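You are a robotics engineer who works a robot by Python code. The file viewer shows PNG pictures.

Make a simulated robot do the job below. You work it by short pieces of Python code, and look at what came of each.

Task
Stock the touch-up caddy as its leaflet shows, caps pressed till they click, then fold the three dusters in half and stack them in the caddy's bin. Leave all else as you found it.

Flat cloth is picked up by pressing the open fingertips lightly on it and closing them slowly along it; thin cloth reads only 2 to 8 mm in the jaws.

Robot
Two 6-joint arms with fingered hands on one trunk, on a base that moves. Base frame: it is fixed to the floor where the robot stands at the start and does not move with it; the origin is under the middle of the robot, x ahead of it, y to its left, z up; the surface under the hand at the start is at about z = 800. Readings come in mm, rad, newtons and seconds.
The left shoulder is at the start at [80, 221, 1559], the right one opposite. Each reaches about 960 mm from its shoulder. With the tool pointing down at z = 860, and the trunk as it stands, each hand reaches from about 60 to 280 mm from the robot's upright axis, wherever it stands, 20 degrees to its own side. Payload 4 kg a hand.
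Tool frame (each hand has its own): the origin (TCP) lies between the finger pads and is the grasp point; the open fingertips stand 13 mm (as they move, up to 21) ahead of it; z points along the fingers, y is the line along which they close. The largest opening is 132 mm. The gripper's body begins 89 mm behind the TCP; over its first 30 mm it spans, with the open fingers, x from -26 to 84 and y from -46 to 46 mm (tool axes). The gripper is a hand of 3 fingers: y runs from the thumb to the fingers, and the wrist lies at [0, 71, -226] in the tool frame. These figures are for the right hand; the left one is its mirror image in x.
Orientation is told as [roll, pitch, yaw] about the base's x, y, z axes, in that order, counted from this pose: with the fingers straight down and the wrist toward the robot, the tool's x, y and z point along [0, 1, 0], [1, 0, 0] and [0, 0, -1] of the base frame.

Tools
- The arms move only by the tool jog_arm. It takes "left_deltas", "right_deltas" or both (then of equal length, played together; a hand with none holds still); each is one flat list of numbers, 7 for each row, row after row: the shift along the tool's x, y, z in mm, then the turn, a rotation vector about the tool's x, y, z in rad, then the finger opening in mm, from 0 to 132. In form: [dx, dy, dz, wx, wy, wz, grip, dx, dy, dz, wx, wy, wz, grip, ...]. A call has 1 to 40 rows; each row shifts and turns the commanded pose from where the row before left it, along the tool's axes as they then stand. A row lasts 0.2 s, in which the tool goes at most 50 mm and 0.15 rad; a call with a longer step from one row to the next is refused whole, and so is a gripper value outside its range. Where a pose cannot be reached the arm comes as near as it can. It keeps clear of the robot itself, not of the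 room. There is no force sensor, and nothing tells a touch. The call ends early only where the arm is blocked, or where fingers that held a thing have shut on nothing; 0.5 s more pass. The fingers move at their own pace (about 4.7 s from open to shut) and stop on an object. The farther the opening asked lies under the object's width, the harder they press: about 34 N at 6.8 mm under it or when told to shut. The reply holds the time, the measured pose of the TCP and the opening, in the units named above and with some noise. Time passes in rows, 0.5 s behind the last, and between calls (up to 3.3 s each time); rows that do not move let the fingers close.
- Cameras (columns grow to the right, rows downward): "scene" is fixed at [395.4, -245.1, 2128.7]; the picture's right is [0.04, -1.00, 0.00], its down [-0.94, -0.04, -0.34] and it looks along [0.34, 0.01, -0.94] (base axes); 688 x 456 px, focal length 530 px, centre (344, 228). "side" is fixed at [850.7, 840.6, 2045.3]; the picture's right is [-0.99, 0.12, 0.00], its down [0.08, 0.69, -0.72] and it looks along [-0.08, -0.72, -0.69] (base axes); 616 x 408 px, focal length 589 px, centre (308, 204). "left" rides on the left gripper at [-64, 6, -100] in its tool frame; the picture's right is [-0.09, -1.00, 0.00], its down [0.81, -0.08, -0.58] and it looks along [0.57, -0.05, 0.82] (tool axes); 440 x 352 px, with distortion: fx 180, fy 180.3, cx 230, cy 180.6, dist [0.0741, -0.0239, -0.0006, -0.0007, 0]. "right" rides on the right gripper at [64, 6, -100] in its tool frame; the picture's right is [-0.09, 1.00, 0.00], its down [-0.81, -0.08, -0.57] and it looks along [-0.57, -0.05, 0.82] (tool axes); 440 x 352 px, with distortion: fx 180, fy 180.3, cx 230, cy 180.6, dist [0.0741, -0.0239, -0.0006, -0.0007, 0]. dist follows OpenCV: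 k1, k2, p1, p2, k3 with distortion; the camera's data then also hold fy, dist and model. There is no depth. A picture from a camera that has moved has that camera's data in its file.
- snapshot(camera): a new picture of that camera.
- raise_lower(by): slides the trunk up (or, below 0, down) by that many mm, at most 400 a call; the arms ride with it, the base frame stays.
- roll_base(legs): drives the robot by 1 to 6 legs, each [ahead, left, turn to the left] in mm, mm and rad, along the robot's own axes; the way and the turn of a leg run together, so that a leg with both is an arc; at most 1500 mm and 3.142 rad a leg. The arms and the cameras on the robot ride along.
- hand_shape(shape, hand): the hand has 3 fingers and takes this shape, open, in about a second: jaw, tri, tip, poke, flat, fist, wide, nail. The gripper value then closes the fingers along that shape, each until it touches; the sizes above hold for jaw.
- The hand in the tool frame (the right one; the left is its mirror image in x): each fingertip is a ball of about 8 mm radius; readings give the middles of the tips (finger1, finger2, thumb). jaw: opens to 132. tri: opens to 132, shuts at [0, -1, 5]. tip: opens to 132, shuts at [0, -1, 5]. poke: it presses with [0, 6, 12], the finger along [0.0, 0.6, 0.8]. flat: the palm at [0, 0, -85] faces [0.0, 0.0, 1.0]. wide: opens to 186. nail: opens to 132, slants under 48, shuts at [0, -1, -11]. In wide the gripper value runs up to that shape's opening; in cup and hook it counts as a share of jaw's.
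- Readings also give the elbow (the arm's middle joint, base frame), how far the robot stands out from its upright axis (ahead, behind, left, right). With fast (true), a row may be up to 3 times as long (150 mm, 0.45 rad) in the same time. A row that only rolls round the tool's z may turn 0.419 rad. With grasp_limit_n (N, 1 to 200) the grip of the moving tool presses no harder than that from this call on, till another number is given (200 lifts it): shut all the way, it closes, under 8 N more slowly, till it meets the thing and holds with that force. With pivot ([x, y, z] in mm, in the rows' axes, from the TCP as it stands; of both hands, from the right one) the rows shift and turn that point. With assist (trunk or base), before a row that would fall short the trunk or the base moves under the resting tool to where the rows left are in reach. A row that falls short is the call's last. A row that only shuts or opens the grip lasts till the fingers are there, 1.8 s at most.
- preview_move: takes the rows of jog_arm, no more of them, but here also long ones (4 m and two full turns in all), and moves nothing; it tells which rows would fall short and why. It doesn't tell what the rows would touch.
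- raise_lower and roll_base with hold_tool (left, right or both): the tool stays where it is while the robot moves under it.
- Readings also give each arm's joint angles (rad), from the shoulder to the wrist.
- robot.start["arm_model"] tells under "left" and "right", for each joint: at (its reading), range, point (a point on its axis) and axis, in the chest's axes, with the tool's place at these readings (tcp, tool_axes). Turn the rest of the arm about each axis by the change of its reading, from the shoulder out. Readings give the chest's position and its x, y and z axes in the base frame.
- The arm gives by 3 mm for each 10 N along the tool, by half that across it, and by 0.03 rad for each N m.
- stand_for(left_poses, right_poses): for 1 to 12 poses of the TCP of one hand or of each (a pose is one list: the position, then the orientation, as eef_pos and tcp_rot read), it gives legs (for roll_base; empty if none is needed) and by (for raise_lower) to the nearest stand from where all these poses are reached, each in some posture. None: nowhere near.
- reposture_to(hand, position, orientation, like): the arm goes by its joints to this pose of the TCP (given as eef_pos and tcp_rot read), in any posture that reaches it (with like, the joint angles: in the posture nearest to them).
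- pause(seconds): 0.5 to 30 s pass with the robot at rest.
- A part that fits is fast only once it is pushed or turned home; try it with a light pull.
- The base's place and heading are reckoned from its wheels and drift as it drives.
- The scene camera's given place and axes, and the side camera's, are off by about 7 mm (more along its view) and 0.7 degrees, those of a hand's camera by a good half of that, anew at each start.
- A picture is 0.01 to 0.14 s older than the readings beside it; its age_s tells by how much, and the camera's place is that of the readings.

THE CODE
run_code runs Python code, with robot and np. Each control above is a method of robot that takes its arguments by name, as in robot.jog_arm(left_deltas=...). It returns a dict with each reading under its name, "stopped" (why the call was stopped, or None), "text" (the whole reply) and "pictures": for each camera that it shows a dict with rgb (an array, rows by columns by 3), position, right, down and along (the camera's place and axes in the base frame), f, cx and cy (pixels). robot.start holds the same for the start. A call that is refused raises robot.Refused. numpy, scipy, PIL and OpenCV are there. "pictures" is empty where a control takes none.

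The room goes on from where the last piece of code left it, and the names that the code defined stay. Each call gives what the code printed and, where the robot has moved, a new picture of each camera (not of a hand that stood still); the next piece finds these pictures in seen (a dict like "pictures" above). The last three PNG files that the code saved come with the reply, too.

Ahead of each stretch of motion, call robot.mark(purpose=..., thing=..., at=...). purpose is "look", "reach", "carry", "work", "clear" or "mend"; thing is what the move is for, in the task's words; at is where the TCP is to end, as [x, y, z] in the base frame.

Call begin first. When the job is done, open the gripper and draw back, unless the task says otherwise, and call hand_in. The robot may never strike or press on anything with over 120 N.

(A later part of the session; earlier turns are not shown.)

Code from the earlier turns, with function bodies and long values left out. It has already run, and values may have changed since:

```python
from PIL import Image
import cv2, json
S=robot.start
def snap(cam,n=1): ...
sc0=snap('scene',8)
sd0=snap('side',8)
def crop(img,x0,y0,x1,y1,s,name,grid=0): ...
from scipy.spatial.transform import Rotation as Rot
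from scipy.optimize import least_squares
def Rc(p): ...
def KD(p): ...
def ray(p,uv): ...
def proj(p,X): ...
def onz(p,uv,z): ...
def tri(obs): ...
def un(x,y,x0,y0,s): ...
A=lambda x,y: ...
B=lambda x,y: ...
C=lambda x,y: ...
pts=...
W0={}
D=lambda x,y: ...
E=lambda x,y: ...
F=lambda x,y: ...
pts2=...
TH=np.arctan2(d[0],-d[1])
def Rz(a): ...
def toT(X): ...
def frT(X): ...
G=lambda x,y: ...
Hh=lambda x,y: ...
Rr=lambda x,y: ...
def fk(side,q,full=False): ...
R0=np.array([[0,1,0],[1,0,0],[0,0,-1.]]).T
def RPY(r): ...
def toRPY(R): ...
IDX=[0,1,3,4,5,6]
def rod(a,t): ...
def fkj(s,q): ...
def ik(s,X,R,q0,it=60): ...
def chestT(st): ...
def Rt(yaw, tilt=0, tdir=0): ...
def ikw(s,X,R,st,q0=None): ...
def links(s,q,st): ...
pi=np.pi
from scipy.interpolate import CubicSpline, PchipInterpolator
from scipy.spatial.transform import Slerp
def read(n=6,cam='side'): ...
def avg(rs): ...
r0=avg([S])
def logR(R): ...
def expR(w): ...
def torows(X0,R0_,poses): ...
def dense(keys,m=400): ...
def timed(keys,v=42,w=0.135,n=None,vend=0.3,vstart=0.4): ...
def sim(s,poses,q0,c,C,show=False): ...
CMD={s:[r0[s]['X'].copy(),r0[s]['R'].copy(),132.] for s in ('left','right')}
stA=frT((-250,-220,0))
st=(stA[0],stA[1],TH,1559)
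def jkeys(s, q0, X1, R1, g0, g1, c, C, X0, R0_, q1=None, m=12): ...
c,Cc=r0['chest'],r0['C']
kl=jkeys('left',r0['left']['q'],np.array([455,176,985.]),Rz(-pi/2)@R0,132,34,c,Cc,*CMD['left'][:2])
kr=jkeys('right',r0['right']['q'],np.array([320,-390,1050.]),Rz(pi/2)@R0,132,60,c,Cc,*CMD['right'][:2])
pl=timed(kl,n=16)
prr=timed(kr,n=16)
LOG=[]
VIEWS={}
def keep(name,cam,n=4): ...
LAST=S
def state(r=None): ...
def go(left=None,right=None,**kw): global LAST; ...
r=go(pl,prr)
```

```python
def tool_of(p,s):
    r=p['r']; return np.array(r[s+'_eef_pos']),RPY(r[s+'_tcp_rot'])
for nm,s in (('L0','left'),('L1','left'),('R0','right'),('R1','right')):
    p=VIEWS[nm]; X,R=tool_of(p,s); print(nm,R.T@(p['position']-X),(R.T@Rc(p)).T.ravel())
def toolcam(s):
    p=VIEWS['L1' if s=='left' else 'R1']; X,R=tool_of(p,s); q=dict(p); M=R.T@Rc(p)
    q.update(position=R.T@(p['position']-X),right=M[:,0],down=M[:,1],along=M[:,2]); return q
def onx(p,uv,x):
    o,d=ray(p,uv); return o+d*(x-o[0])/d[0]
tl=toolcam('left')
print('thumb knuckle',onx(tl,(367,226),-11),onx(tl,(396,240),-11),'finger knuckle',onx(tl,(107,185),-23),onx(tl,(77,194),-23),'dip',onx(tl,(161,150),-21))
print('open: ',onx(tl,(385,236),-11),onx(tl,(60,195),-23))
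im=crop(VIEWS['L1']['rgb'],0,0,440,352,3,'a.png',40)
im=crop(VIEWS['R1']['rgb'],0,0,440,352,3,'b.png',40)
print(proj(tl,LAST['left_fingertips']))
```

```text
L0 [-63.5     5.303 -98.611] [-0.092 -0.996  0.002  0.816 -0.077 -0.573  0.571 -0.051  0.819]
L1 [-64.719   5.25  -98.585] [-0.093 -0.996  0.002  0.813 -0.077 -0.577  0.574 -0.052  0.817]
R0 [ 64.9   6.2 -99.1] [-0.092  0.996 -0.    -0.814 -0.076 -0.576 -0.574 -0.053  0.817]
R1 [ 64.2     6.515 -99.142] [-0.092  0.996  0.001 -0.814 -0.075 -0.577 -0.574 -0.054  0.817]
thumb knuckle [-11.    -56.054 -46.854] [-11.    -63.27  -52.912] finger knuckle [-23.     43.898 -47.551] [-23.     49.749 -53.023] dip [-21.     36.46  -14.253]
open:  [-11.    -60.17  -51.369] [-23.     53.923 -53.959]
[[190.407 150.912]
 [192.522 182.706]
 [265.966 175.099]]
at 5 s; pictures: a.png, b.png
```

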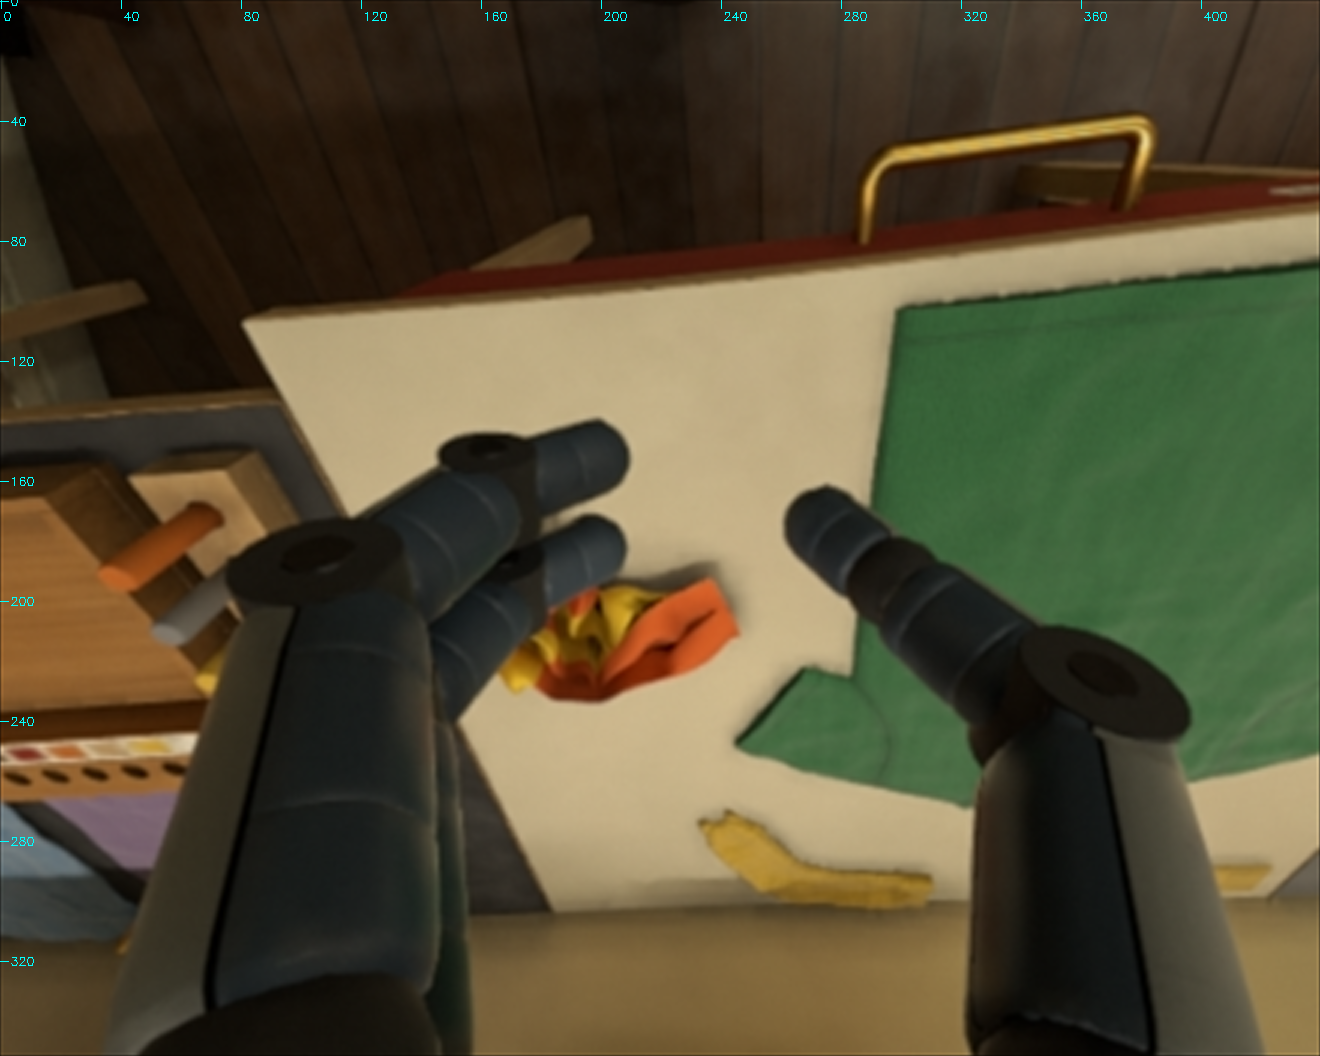

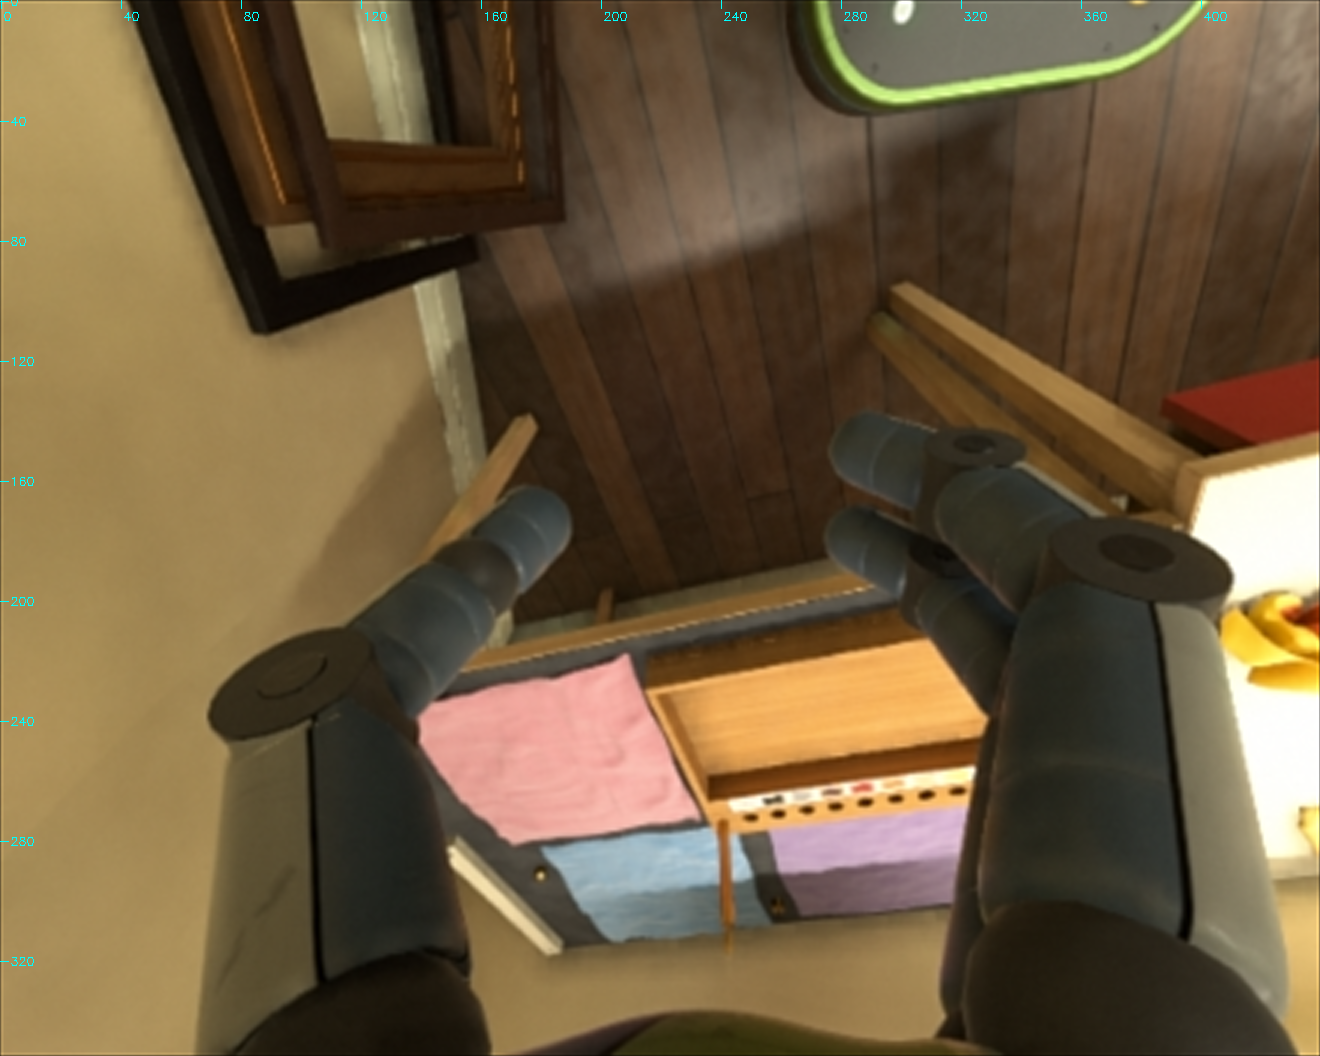

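```python
p=VIEWS['R1']; U=lambda x,y:un(x,y,0,0,3)
obs=[]
for k,uv in {'frame':(565,220),'frame0':(555,0),'leg2a':(905,282),'leg2b':(890,290),'legLa':(880,311),'legLb':(867,320),'legR':(537,428)}.items():
    X=onz(p,U(*uv),0); print(k,X,toT(X)); obs.append(X[:2])
out=[]
for uv in [(812,0),(820,40),(850,90),(890,105),(1000,92),(1120,75),(1170,50),(1205,5)]:
    print(onz(p,U(*uv),253))
for uv in [(788,10),(800,65),(850,112)]: print(onz(p,U(*uv),30))
obs+= [np.array(a) for a in [(11,-577),(180,-605),(343,-633),(365,-638),(575,-78),(525,-38)]]
obs+=[obs[0]+(obs[1]-obs[0])*f for f in (.25,.5,.75)]
def basedist(pose,pt,hx=250,hy=248,r=100):
    d=Rz(pose[2])[:2,:2].T@(pt-pose[:2]); q=np.abs(d)-[hx-r,hy-r]
    return np.linalg.norm(np.maximum(q,0))+min(q.max(),0)-r
def legto(b,goal):
    th=goal[2]-b[2]; d=Rz(b[2])[:2,:2].T@(np.array(goal[:2])-b[:2])
    V=np.eye(2) if abs(th)<1e-6 else np.array([[np.sin(th),-(1-np.cos(th))],[1-np.cos(th),np.sin(th)]])/th
    return [*np.linalg.solve(V,d),th]
def along(b,leg,f):
    th=leg[2]*f+1e-9; V=np.array([[np.sin(th),-(1-np.cos(th))],[1-np.cos(th),np.sin(th)]])/th
    return np.r_[b[:2]+Rz(b[2])[:2,:2]@V@np.array(leg[:2])*f,b[2]+th]
b=state()['base']; goal=(stA[0],stA[1],TH); leg=legto(b,goal); print(leg)
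for f in (.6,.7,.8,.9,1): print(f,np.array([basedist(along(b,leg,f),o) for o in obs]).round(0))
```

```text
frame [ 335.828 -621.704    0.   ] [-306.393 -524.717    0.   ]
frame0 [  66.76  -570.946    0.   ] [-560.749 -423.343    0.   ]
leg2a [495.319   2.107   0.   ] [-30.326  56.974   0.   ]
leg2b [506.261 -24.195   0.   ] [-24.626  29.062   0.   ]
legLa [542.142 -38.549   0.   ] [7.839 8.099 0.   ]
legLb [556.216 -61.994   0.   ] [ 17.16  -17.609   0.   ]
legR [ 718.88  -777.639    0.   ] [  39.682 -751.161    0.   ]
[ 134.95  -233.476  253.   ]
[ 169.251 -222.474  253.   ]
[ 217.85  -182.903  253.   ]
[ 237.397 -131.707  253.   ]
[239.777   1.53  253.   ]
[239.307 141.796 253.   ]
[221.694 192.681 253.   ]
[184.335 217.631 253.   ]
[ 112.214 -230.733   30.   ]
[ 172.613 -211.452   30.   ]
[ 235.189 -130.954   30.   ]
[np.float64(302.3875189543442), np.float64(-341.1834081227482), np.float64(0.18980651071156185)]
0.6 [192. 111.  75.  82. 116. 127. 478. 122. 157. 204. 211. 144.  99. 171. 151. 131.]
0.7 [159.  81.  53.  55.  88.  99. 435. 104. 121. 171. 179. 115.  71. 137. 116.  94.]
0.8 [126.  62.  40.  34.  62.  71. 392.  97.  85. 138. 146.  87.  46. 103.  80.  59.]
0.9 [ 92.  58.  37.  24.  43.  46. 349. 104.  50. 104. 113.  60.  29.  67.  43.  34.]
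1 [ 57.  70.  47.  26.  34.  29. 308. 122.  24.  69.  78.  37.  24.  31.  11.  26.]
at 5 s; pictures: none, as the robot has not moved
```

```python
res=[]
for h in np.arange(-0.2,0.21,0.05):
    best=None
    for x in range(280,460,5):
        for y in range(-400,-240,5):
            g=np.array([x,y,h]); sh=toT(np.r_[g[:2]+Rz(h)[:2,:2]@[78,-221],0])
            d=np.hypot(428-sh[0],-698-sh[1])
            if d>665: continue
            cl=min(basedist(g,o,hx=245,hy=242,r=105) for o in obs)
            if best is None or cl>best[0]: best=(cl,x,y,h,d,sh[:2].round(0),toT(np.r_[g[:2]+Rz(h)[:2,:2]@[78,221],0])[:2].round(0))
    leg=legto(b,best[1:4]); pc=min(basedist(along(b,leg,f),o,245,242,105) for o in obs for f in np.linspace(.5,1,11))
    print(best,round(pc))
```

```text
(np.float64(47.96359713574958), 455, -350, np.float64(-0.2), np.float64(606.2122899653534), array([-150., -515.]), array([  19., -107.])) -16
(np.float64(43.17474583993186), 430, -345, np.float64(-0.15000000000000002), np.float64(620.3758108870371), array([-162., -506.]), array([-13., -89.])) -7
(np.float64(37.31138474644041), 435, -345, np.float64(-0.10000000000000003), np.float64(604.3719012042179), array([-145., -506.]), array([-18., -83.])) -6
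(np.float64(32.55172296636363), 365, -330, np.float64(-0.050000000000000044), np.float64(664.9881433670345), array([-199., -477.]), array([-93., -48.])) 20
(np.float64(28.135269556943484), 360, -325, np.float64(-5.551115123125783e-17), np.float64(660.2277777837492), array([-192., -470.]), array([-107.,  -36.])) 21
(np.float64(28.429009869621467), 350, -320, np.float64(0.04999999999999993), np.float64(660.8159589959434), array([-189., -461.]), array([-126.,  -24.])) 25
(np.float64(28.247814429445185), 340, -310, np.float64(0.09999999999999992), np.float64(662.806486827397), array([-185., -447.]), array([-144.,   -7.])) 26
(np.float64(29.80381767362988), 330, -305, np.float64(0.1499999999999999), np.float64(664.4100182924002), array([-183., -437.]), array([-164.,    5.])) 29
(np.float64(29.209343796606532), 325, -300, np.float64(0.1999999999999999), np.float64(661.6812260865246), array([-176., -427.]), array([-179.,   15.])) 29
at 5 s; pictures: none, as the robot has not moved
```

```python
goal=(324,-298,0.19); leg=legto(b,goal)
robot.mark(purpose='reach',thing='white stick',at=[737,-38,986])
r=robot.roll_base(legs=[[float(v) for v in leg]]); LAST=r; print(r['stopped'],r['text'])
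keep('L2','left'); keep('R2','right'); keep('sc2','scene'); keep('sd2','side');
```

```text
None time: 7.5
left_eef_pos: [731.9, -30.7, 986.9]
left_tcp_rot: [0.002, -0.003, -1.372]
left_gripper_width: 34.2
left_shape: jaw
left_fingertips: [[-12.1, 25.6, 5.3], [12.7, 25.0, 5.4], [0.7, -25.3, 4.3]]
left_joint angles: [-0.298, 0.017, 0.0, 1.745, -0.707, -1.909, -1.463]
left_elbow: [404.0, -66.0, 1185.0]
right_eef_pos: [710.0, -612.2, 1052.7]
right_tcp_rot: [-0.004, 0.003, 1.766]
right_gripper_width: 59.1
right_shape: jaw
right_fingertips: [[11.7, 38.8, 6.3], [-12.0, 38.6, 6.5], [0.0, -38.5, 4.5]]
right_joint angles: [0.391, -0.309, 0.0, 2.248, -0.637, -1.614, -2.098]
right_elbow: [369.0, -479.0, 1190.0]
trunk travel left (down, up): [-812.0, 28.0]
robot x, y, heading: [323.3, -290.2, 0.196]
stands out: [490.0, 290.0, 310.0, 460.0]
chest position: [324.1, -291.4, 1559.1]
chest axes: [[0.9809, 0.1946, 0.0001], [-0.1946, 0.9809, -0.0013], [-0.0003, 0.0013, 1.0]]
at 7 s; pictures: scene, right, left, side
```

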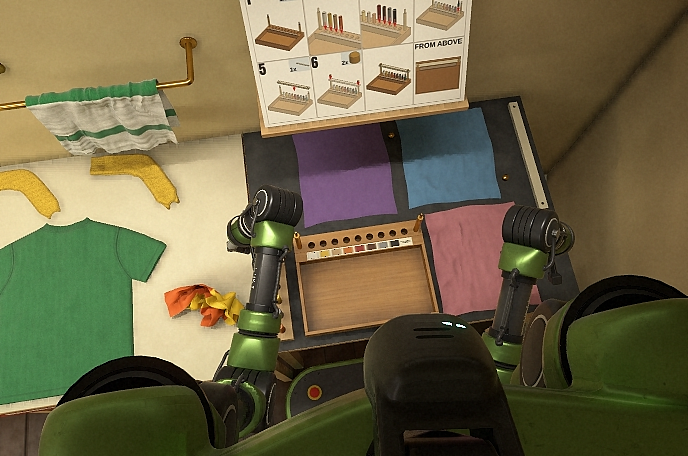

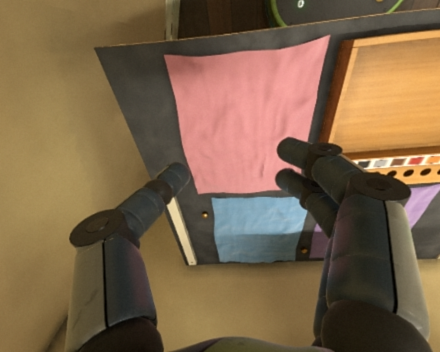

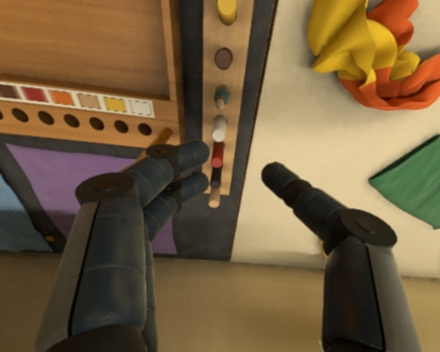

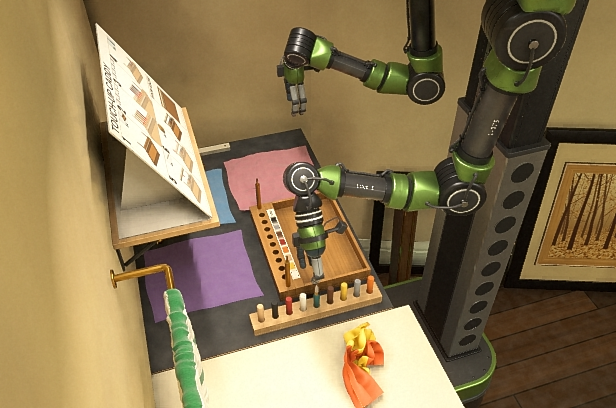

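```python
st_=state()
for s in ('left','right'): CMD[s]=[st_[s]['X'].copy(),st_[s]['R'].copy(),CMD[s][2]]; print(toT(st_[s]['X']))
p=keep('L2','left',10)
def show(p,x0,y0,x1,y1,s,name,pts=None,gain=1.0,grid=20,col=(0,255,0),gamma=1.0):
    img=np.clip(255*(p['rgb'].astype(float)*gain/255)**gamma,0,255)
    im=crop(img,x0,y0,x1,y1,s,name,grid)
    if pts is not None:
        for q in np.atleast_2d(pts):
            if np.all(np.isfinite(q)) and np.abs(q).max()<5000:
                cv2.circle(im,(int(round((q[0]-x0)*s+(s-1)/2)),int(round((q[1]-y0)*s+(s-1)/2))),1,col,-1)
    Image.fromarray(im).save(name); return im
names=['tan','black','red','white','brush','brown','yellow','grey','orange']
show(p,0,0,280,220,5,'a.png',proj(p,[W0[k] for k in names+['h1','h2','h3','h4','h5','h6','pinL','shL']]),1.3)
p=keep('R2','right',10)
show(p,80,20,440,290,4,'b.png',proj(p,[W0[k] for k in ['h9','h8','h7','cap1','barh2','pinkFR','pinkBR','tabFR','bluFR','bluFL']]))
```

```text
[195.585 -20.558 986.9  ]
[  62.667 -587.086 1052.7  ]
at 7 s; pictures: a.png, b.png
```

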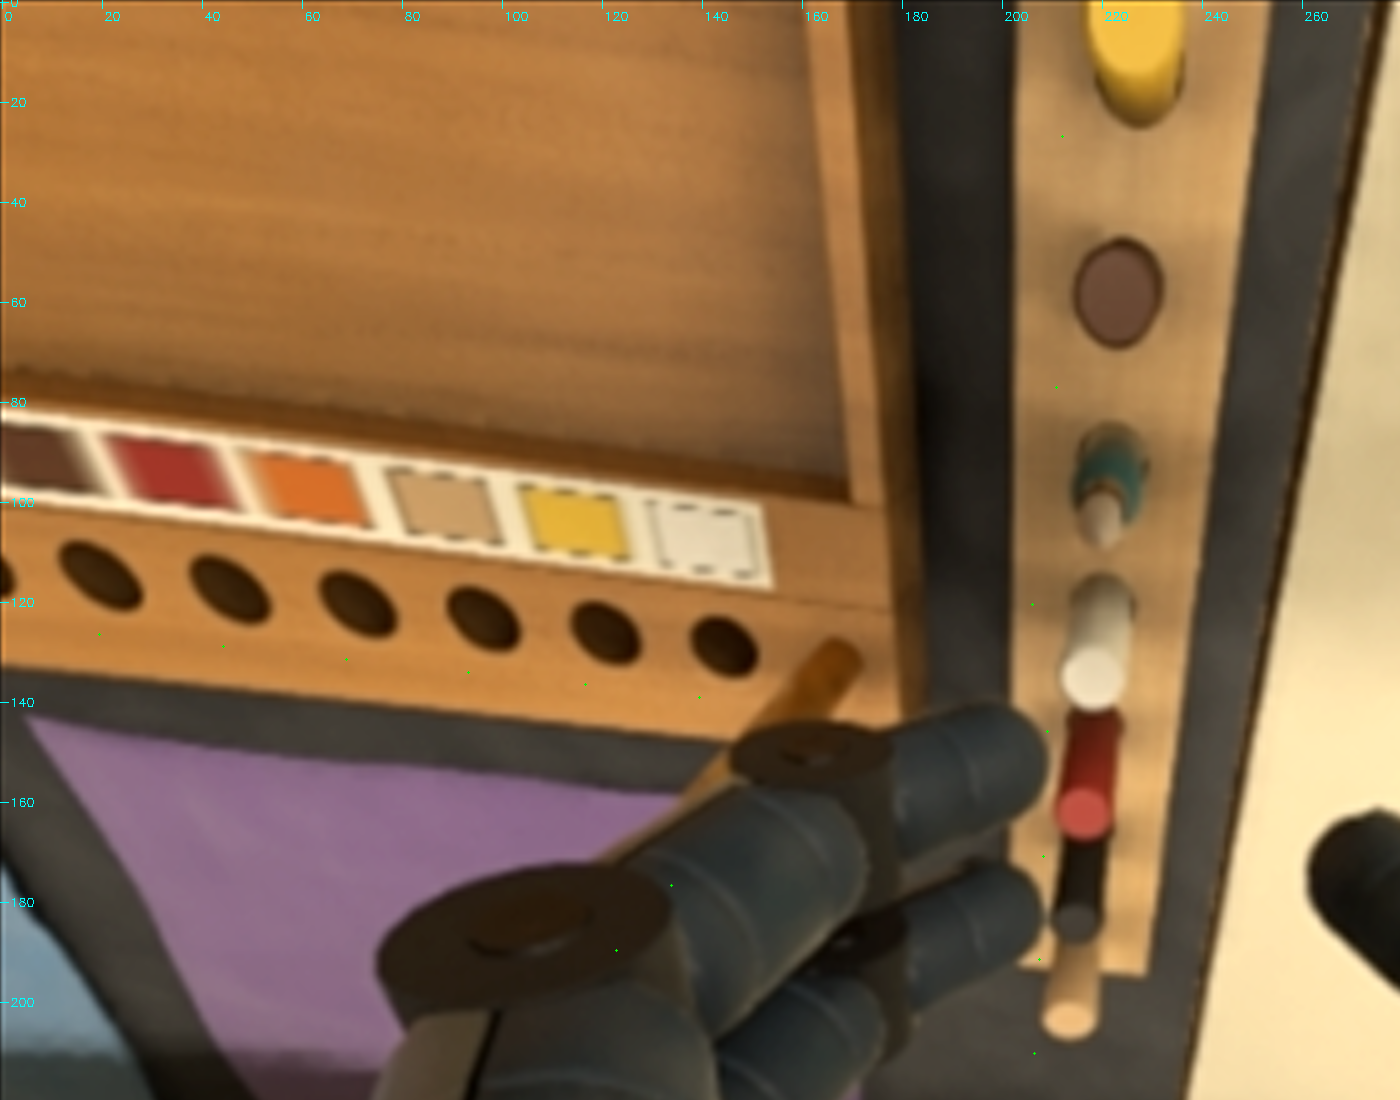

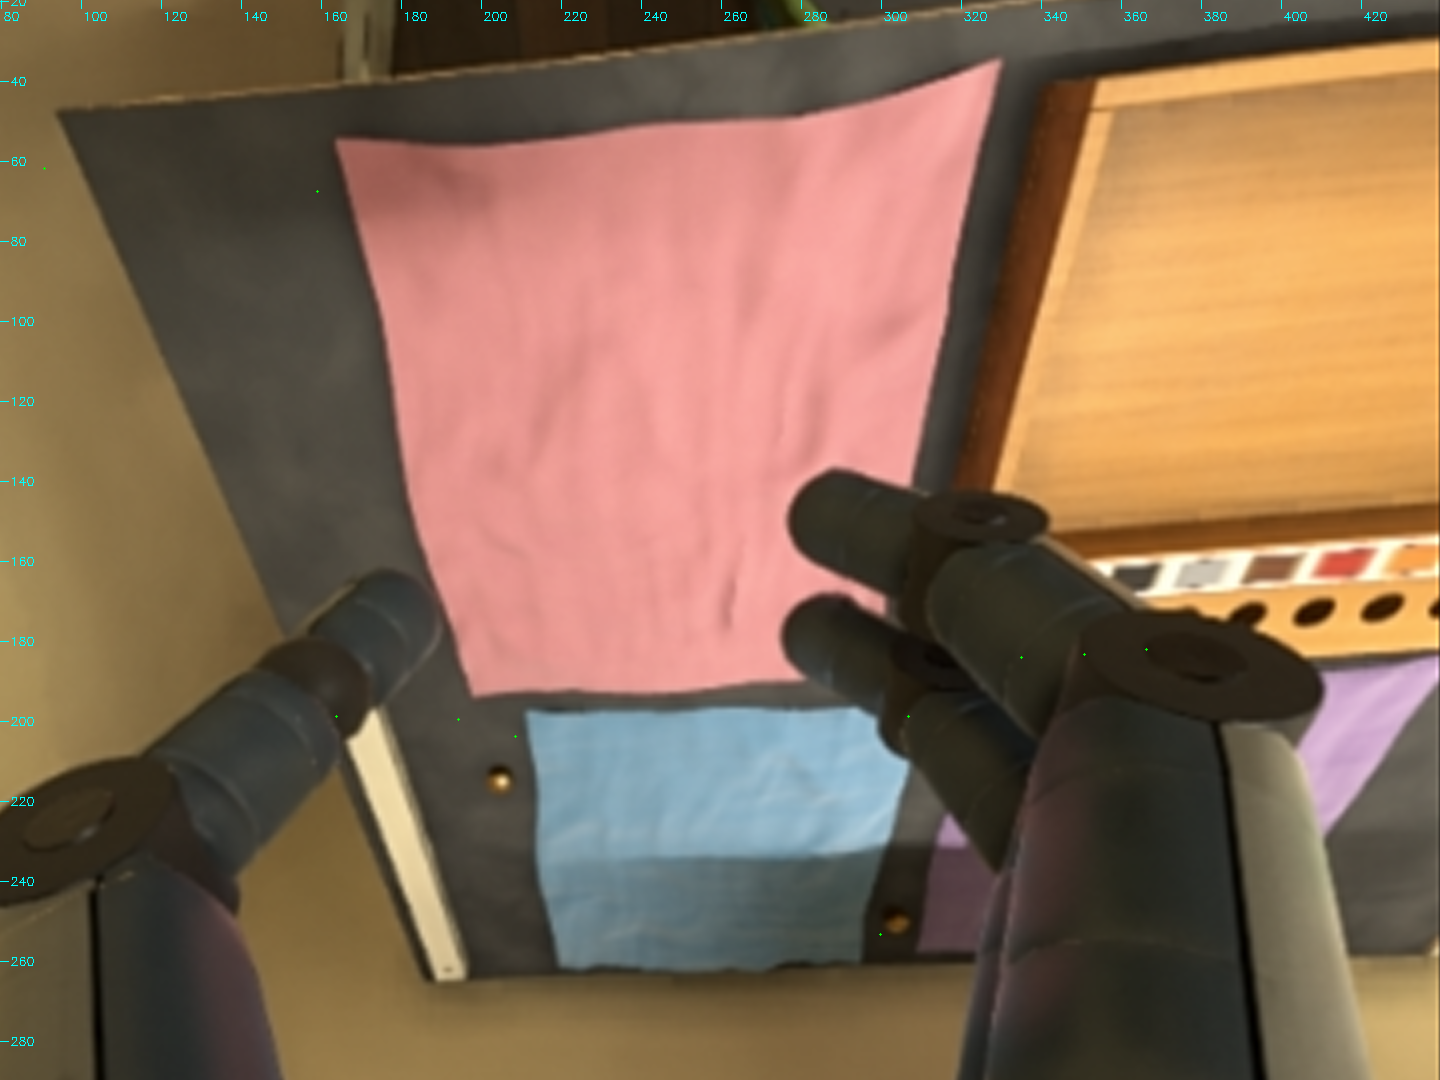

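```python
from scipy.ndimage import map_coordinates, gaussian_filter1d
def rays(p,uv):
    K,Dd=KD(p); uv=np.array(uv,float).reshape(-1,1,2)
    n=cv2.undistortPointsIter(uv,K,Dd,None,None,(3,50,1e-10))[:,0]
    d=np.c_[n,np.ones(len(n))]@Rc(p).T; return d/np.linalg.norm(d,axis=1)[:,None]
def onzs(p,uv,z):
    d=rays(p,uv); o=np.array(p['position']); return o+d*((z-o[2])/d[:,2])[:,None]
def edges(p,P2,N2,rng=2.5,sign=0):
    img=p['rgb'].astype(float); t=np.arange(-rng-1,rng+1.01,0.25)
    XY=P2[:,None,:]+t[None,:,None]*N2[:,None,:]
    prof=np.stack([map_coordinates(img[...,c],[XY[...,1],XY[...,0]],order=3,mode='nearest') for c in range(3)],-1)
    g=gaussian_filter1d(prof,2,axis=1,order=1,mode='nearest')*4
    m=np.linalg.norm(g,axis=2) if sign==0 else np.maximum(0,sign*g.sum(2)/1.732)
    mm=m[:,4:-4]; k=mm.argmax(1)+4; i=np.arange(len(k))
    a,b_,c_=m[i,k-1],m[i,k],m[i,k+1]; off=np.clip(0.5*(a-c_)/(a-2*b_+c_-1e-9),-1,1)
    tt=t[k]+off*0.25; Eo=P2+tt[:,None]*N2
    ok=(b_>=a)&(b_>=c_)&(Eo[:,0]>1)&(Eo[:,1]>1)&(Eo[:,0]<img.shape[1]-2)&(Eo[:,1]<img.shape[0]-2)
    return Eo,b_*ok
def fitcirc(p,uv,z,r,arc=(0,360),sign=0,rng=2.5,fixr=False,ming=4,its=3):
    # a level circle at height z (base frame) seen near pixel uv; arc in table angles
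    c=onz(p,uv,z); a=np.radians(np.linspace(arc[0],arc[1],48,endpoint=False))+TH; e=np.c_[np.cos(a),np.sin(a),0*a]
    for it in range(its):
        P2=proj(p,c+r*e); T=proj(p,c+r*e+0.05*np.c_[-e[:,1],e[:,0],0*a])-P2; N2=np.c_[T[:,1],-T[:,0]]; N2/=np.linalg.norm(N2,axis=1)[:,None]
        N2*=np.sign(((P2-proj(p,c))*N2).sum(1))[:,None]
        Eo,g=edges(p,P2,N2,rng if it==0 else min(rng,1.5),sign); ok=g>ming
        if ok.sum()<12: return None
        Q=onzs(p,Eo[ok],z)[:,:2]; sc=np.linalg.norm(c-p['position'])/p['f']
        f=lambda x:np.r_[np.linalg.norm(Q-x[:2],axis=1)-x[2],(x[2]-r)*(30 if fixr else 0)]
        so=least_squares(f,[c[0],c[1],r],loss='cauchy',f_scale=0.25*sc); c=np.r_[so.x[:2],z]; 
        if not fixr: r=so.x[2]
    return dict(uv=proj(p,c),c=c,r=r,E=Eo[ok],res=np.median(np.abs(so.fun[:-1]))/sc,n=int(ok.sum()))
def fitball(p,uv,rpx,arc,fix=None):
    d=rays(p,[uv])[0]; ang=rpx/p['f'] if fix is None else fix; a=np.radians(np.linspace(arc[0],arc[1],40)); o=np.array(p['position'])
    for it in range(3):
        e1=Rc(p)[:,0]-d*(d@Rc(p)[:,0]); e1/=np.linalg.norm(e1); e2=np.cross(d,e1); e=np.cos(a)[:,None]*e1+np.sin(a)[:,None]*e2
        P2=proj(p,o+100*(d+np.tan(ang)*e)); N2=proj(p,o+100*(d+np.tan(ang+.002)*e))-P2; N2/=np.linalg.norm(N2,axis=1)[:,None]
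        Eo,g=edges(p,P2,N2,2.5 if it==0 else 1.5); ok=g>4; Dr=rays(p,Eo[ok])
        def f(x):
            dd=d+x[0]*e1+x[1]*e2; dd/=np.linalg.norm(dd); return np.r_[(np.arccos(Dr@dd)-x[2])*p['f'],0 if fix is None else (x[2]-fix)*1e4]
        so=least_squares(f,[0,0,ang],loss='cauchy',f_scale=.3); d=d+so.x[0]*e1+so.x[1]*e2; d/=np.linalg.norm(d); ang=so.x[2]
    return dict(uv=proj(p,o+100*d),ang=ang,E=Eo[ok],res=np.median(np.abs(so.fun[:-1])))
p=VIEWS['L2']; V5=lambda x,y:un(x,y,0,0,5); allE=[]; OBS={}
for k,xy in dict(h1=(724,646),h2=(606,633),h3=(483,618),h4=(358,603),h5=(230,589),h6=(101,575)).items():
    f=fitcirc(p,V5(*xy),840,8.7,sign=1); print(k,toT(f['c']),f['r'],f['res']); allE.append(f['E']); OBS['L2',k]=f['uv']
for k,xy,arc in [('brown',(1118,292),(0,360)),('white',(1093,679),(0,360)),('red',(1085,814),(0,360)),('black',(1076,923),(0,360)),('tan',(1070,1019),(0,360))]:
    f=fitcirc(p,V5(*xy),879,7.5,arc,rng=1.5); print(k,toT(f['c']),f['r'],f['res']); allE.append(f['E']); OBS['L2',k]=f['uv']
show(p,0,0,280,220,5,'a.png',np.vstack(allE),1.3)
p=VIEWS['L1']; allE=[]
for uv,arc in [((197.5,152),(-95,75)),((197,182.5),(-95,65)),((273,174),(140,290))]:
    f=fitball(p,uv,11.5,arc); print(f['uv'],f['ang'],f['res']); allE.append(f['E'])
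show(p,150,120,320,220,8,'b.png',np.vstack(allE),1.5)
show(VIEWS['L0'],40,110,420,240,3.7,'c.png',proj(tl,S['left_fingertips']),1.5)
```

```text
h1 [ 229.93  -135.121  840.   ] 8.608261744225034 0.03698017845565785
h2 [ 229.873 -165.561  840.   ] 8.667344742300324 0.03121263346654011
h3 [ 229.763 -196.004  840.   ] 8.654032741572916 0.02501349687686774
h4 [ 229.64  -226.383  840.   ] 8.669754714135125 0.02667310184597727
h5 [ 229.583 -256.821  840.   ] 8.693834026679175 0.0352414898594604
h6 [ 229.563 -287.319  840.   ] 8.699733023804288 0.05529432235610064
brown [138.369 -32.738 879.   ] 8.440071573835862 0.17427945840444403
white [212.157 -32.908 879.   ] 7.433850639818178 0.11186398538454165
red [248.925 -33.962 879.   ] 7.556423522003342 0.15879798999602074
black [285.197 -33.438 879.   ] 7.233161078245766 0.07281282763718422
tan [321.979 -33.743 879.   ] 7.562774373915334 0.10379924019495043
[196.871 152.229] 0.06678297057604325 0.056740695286664755
[196.432 182.803] 0.06520898487160544 0.08423965703561367
[274.264 175.077] 0.07142948227981982 0.0577206741600135
at 7 s; pictures: a.png, b.png, c.png
```

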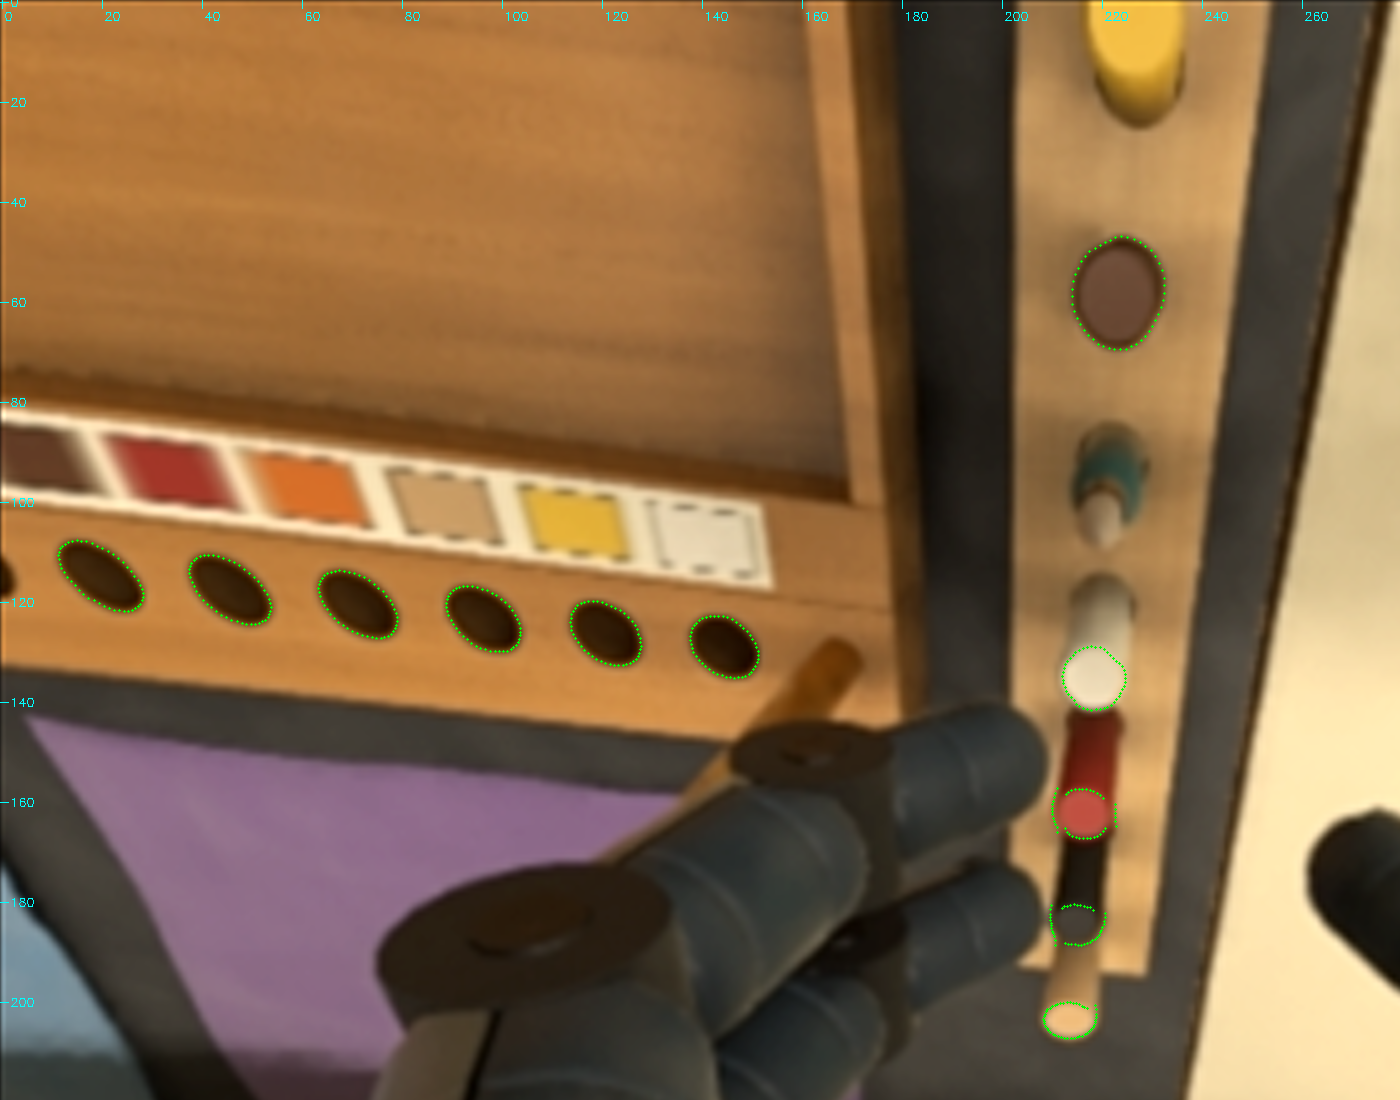

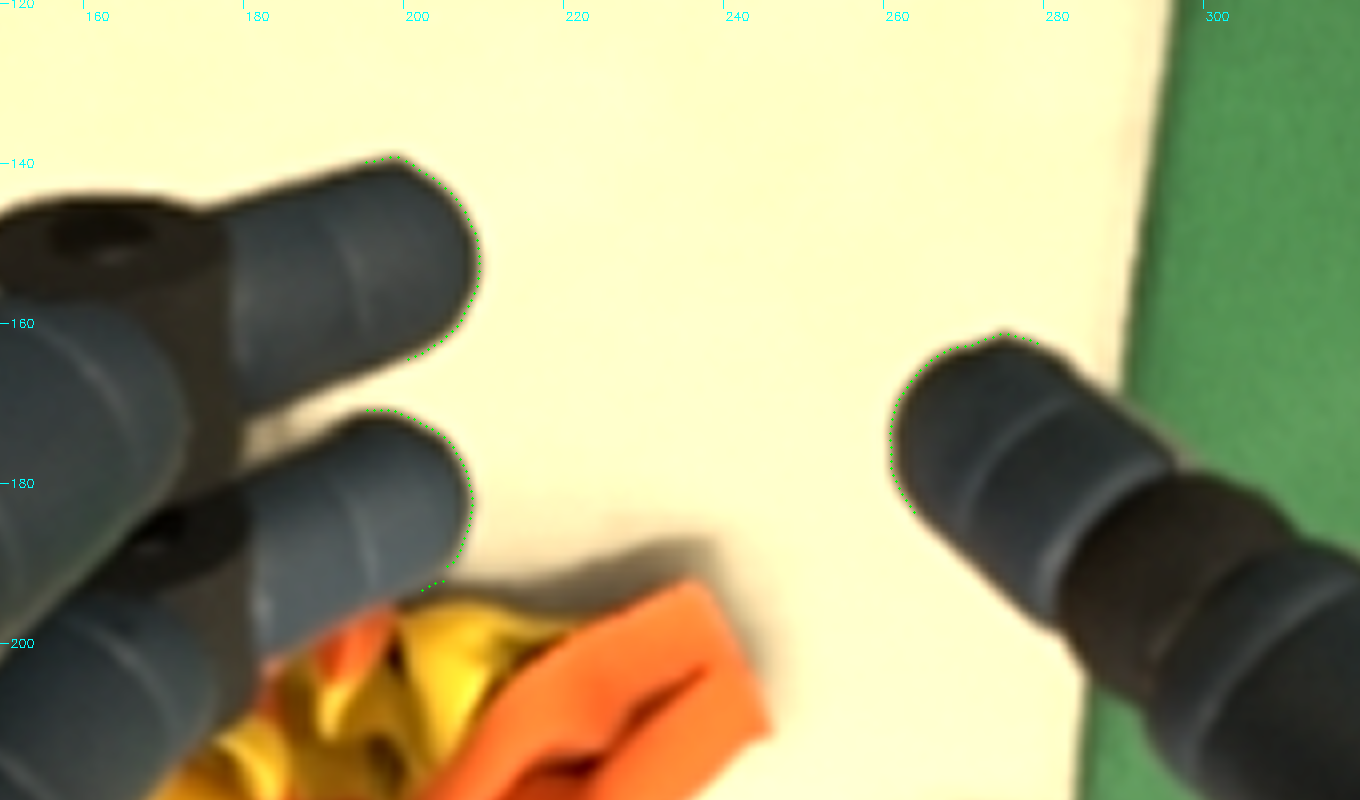

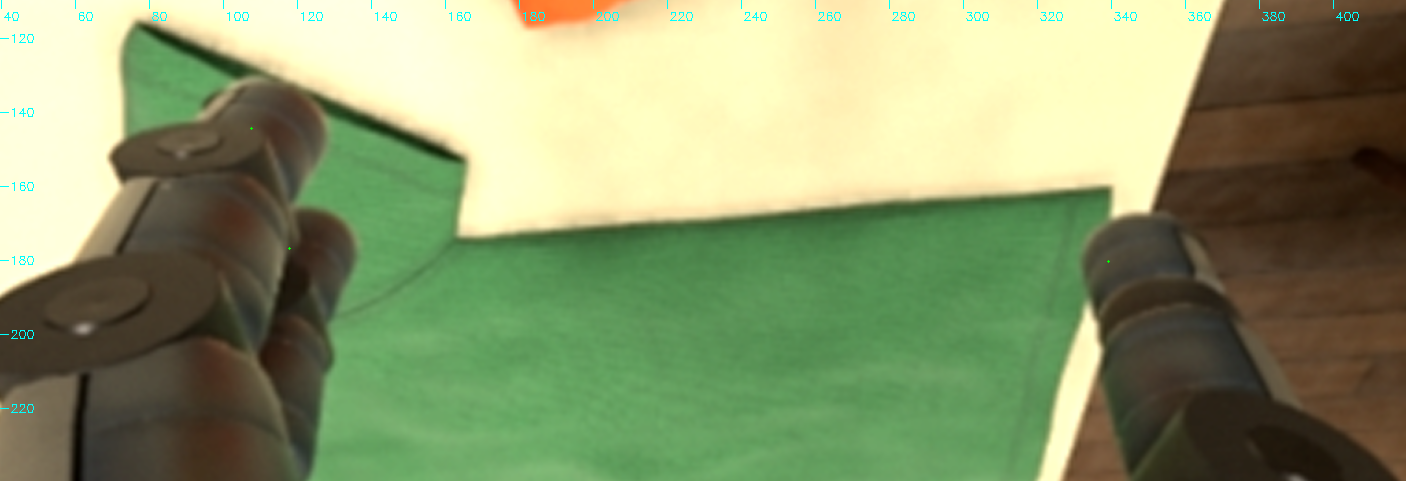

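```python
VIEWS['sc0']=sc0; VIEWS['sd0']=sd0
SIG={}
holes=['h%d'%i for i in range(1,10)]
for k in holes:
    for nm,idx in (('sc1',0),('sd2',1)):
        if nm=='sd2' and k in('h1','h2'): continue
        p=VIEWS[nm]; f=fitcirc(p,pts[k][idx],841,8.6,sign=1,rng=1.5); OBS[nm[:2]+'0',k]=f['uv']; SIG[nm[:2]+'0',k]=.12
for k in names:
    if k=='brush': continue
    OBS['sc0',k]=np.array(pts[k][0]); OBS['sd0',k]=np.array(pts[k][1]); SIG['sc0',k]=.25; SIG['sd0',k]=.35
for k in ('pinL','shL','pinR','shR','brush'):
    OBS['sc0',k]=np.array(pts[k][0]); OBS['sd0',k]=np.array(pts[k][1]); SIG['sc0',k]=.3; SIG['sd0',k]=.5
for k in ('cap1','barh2','tabFR','pinkBR','pinkFR','bluFR','bluFL','purFL','purFR','shelfFLtop','shelfFRtop','cadFL'):
    a,b_=pts2.get(k) or pts[k]; OBS['sc0',k]=np.array(a); OBS['sd0',k]=np.array(b_); SIG['sc0',k]=.5; SIG['sd0',k]=.6
OBS['sc0','cap2']=np.array(D(677,462)); SIG['sc0','cap2']=.4; OBS['sc0','barh1']=np.array(D(721,107)); SIG['sc0','barh1']=.3
W0['cap2']=onz(sc0,D(677,462),808); W0['barh1']=onz(sc0,D(721,107),815)
for k in holes[:6]: SIG['L2',k]=.15
for k in ('white','red','black','tan','brown'): SIG['L2',k]=.4
OBS['L2','brown']=np.array(V5(1118,297)); SIG['L2','brown']=.7
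OBS['L2','brush']=np.array(V5(1103,540)); SIG['L2','brush']=1.
OBS['L2','purFR']=np.array(V5(26,715)); SIG['L2','purFR']=.7
R4=lambda x,y:un(x,y,80,20,4)
for k,xy in dict(tabFR=(57,111),pinkFR=(335,139),pinkBR=(473,697),bluFR=(526,710),cap2=(499,780),cap1=(896,920),barh1=(447,969),purFR=(1000,715)).items():
    if k=='purFR': continue
    OBS['R2',k]=np.array(R4(*xy)); SIG['R2',k]=.6
for k,xy in dict(h6=(1314,612),h5=(1382,606)).items():
    f=fitcirc(VIEWS['R2'],R4(*xy),840,8.6,sign=1,rng=1.5); print(toT(f['c'])); OBS['R2',k]=f['uv']; SIG['R2',k]=.25
TIP=[]
def addtips(nm,s,lst,sig=.8):
    p=VIEWS[nm]; Es=[]
    for i,uv,arc in lst:
        t=np.array(p['r'][s+'_fingertips'][i]); tc=toolcam(s)
        f=fitball(p,uv,0,arc,fix=np.arcsin(8/np.linalg.norm(t-tc['position']))); TIP.append((s,t,f['uv'],sig,nm)); print(nm,i,f['uv'],proj(tc,t),round(f['res'],2)); Es.append(f['E'])
    return np.vstack(Es)
addtips('L1','left',[(0,(197,152),(-60,75)),(1,(196.5,182.8),(-60,65)),(2,(274,175),(140,250))])
addtips('L0','left',[(0,(114,144),(-90,20)),(1,(123,177),(-80,20)),(2,(347,180),(160,270))],1.2)
e=addtips('R2','right',[(0,(289,149),(110,250)),(1,(286,179),(110,250)),(2,(177,174),(-80,40))])
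addtips('R0','right',[(0,(349,144),(160,270)),(1,(340,176),(160,260)),(2,(126,179),(-90,20))],1.2)
show(VIEWS['R2'],150,120,320,220,8,'b.png',e,1.5);
```

```text
[ 230.048 -251.519  840.   ]
[ 230.237 -221.148  840.   ]
L1 0 [196.644 152.228] [190.407 150.912] 0.08
L1 1 [197.277 182.549] [192.522 182.706] 0.1
L1 2 [272.663 174.603] [265.966 175.099] 0.14
L0 0 [111.855 142.89 ] [107.558 144.284] 0.3
L0 1 [121.923 177.392] [117.74  176.687] 0.09
L0 2 [346.619 180.879] [339.169 180.216] 0.15
R2 0 [289.862 149.307] [288.915 148.043] 0.18
R2 1 [286.661 178.89 ] [285.234 178.757] 0.14
R2 2 [179.279 174.219] [173.321 174.492] 0.36
R0 0 [350.244 144.263] [350.339 143.953] 0.09
R0 1 [340.385 175.717] [339.995 176.023] 0.14
R0 2 [126.849 177.648] [119.734 178.36 ] 0.09
at 7 s; pictures: b.png
```

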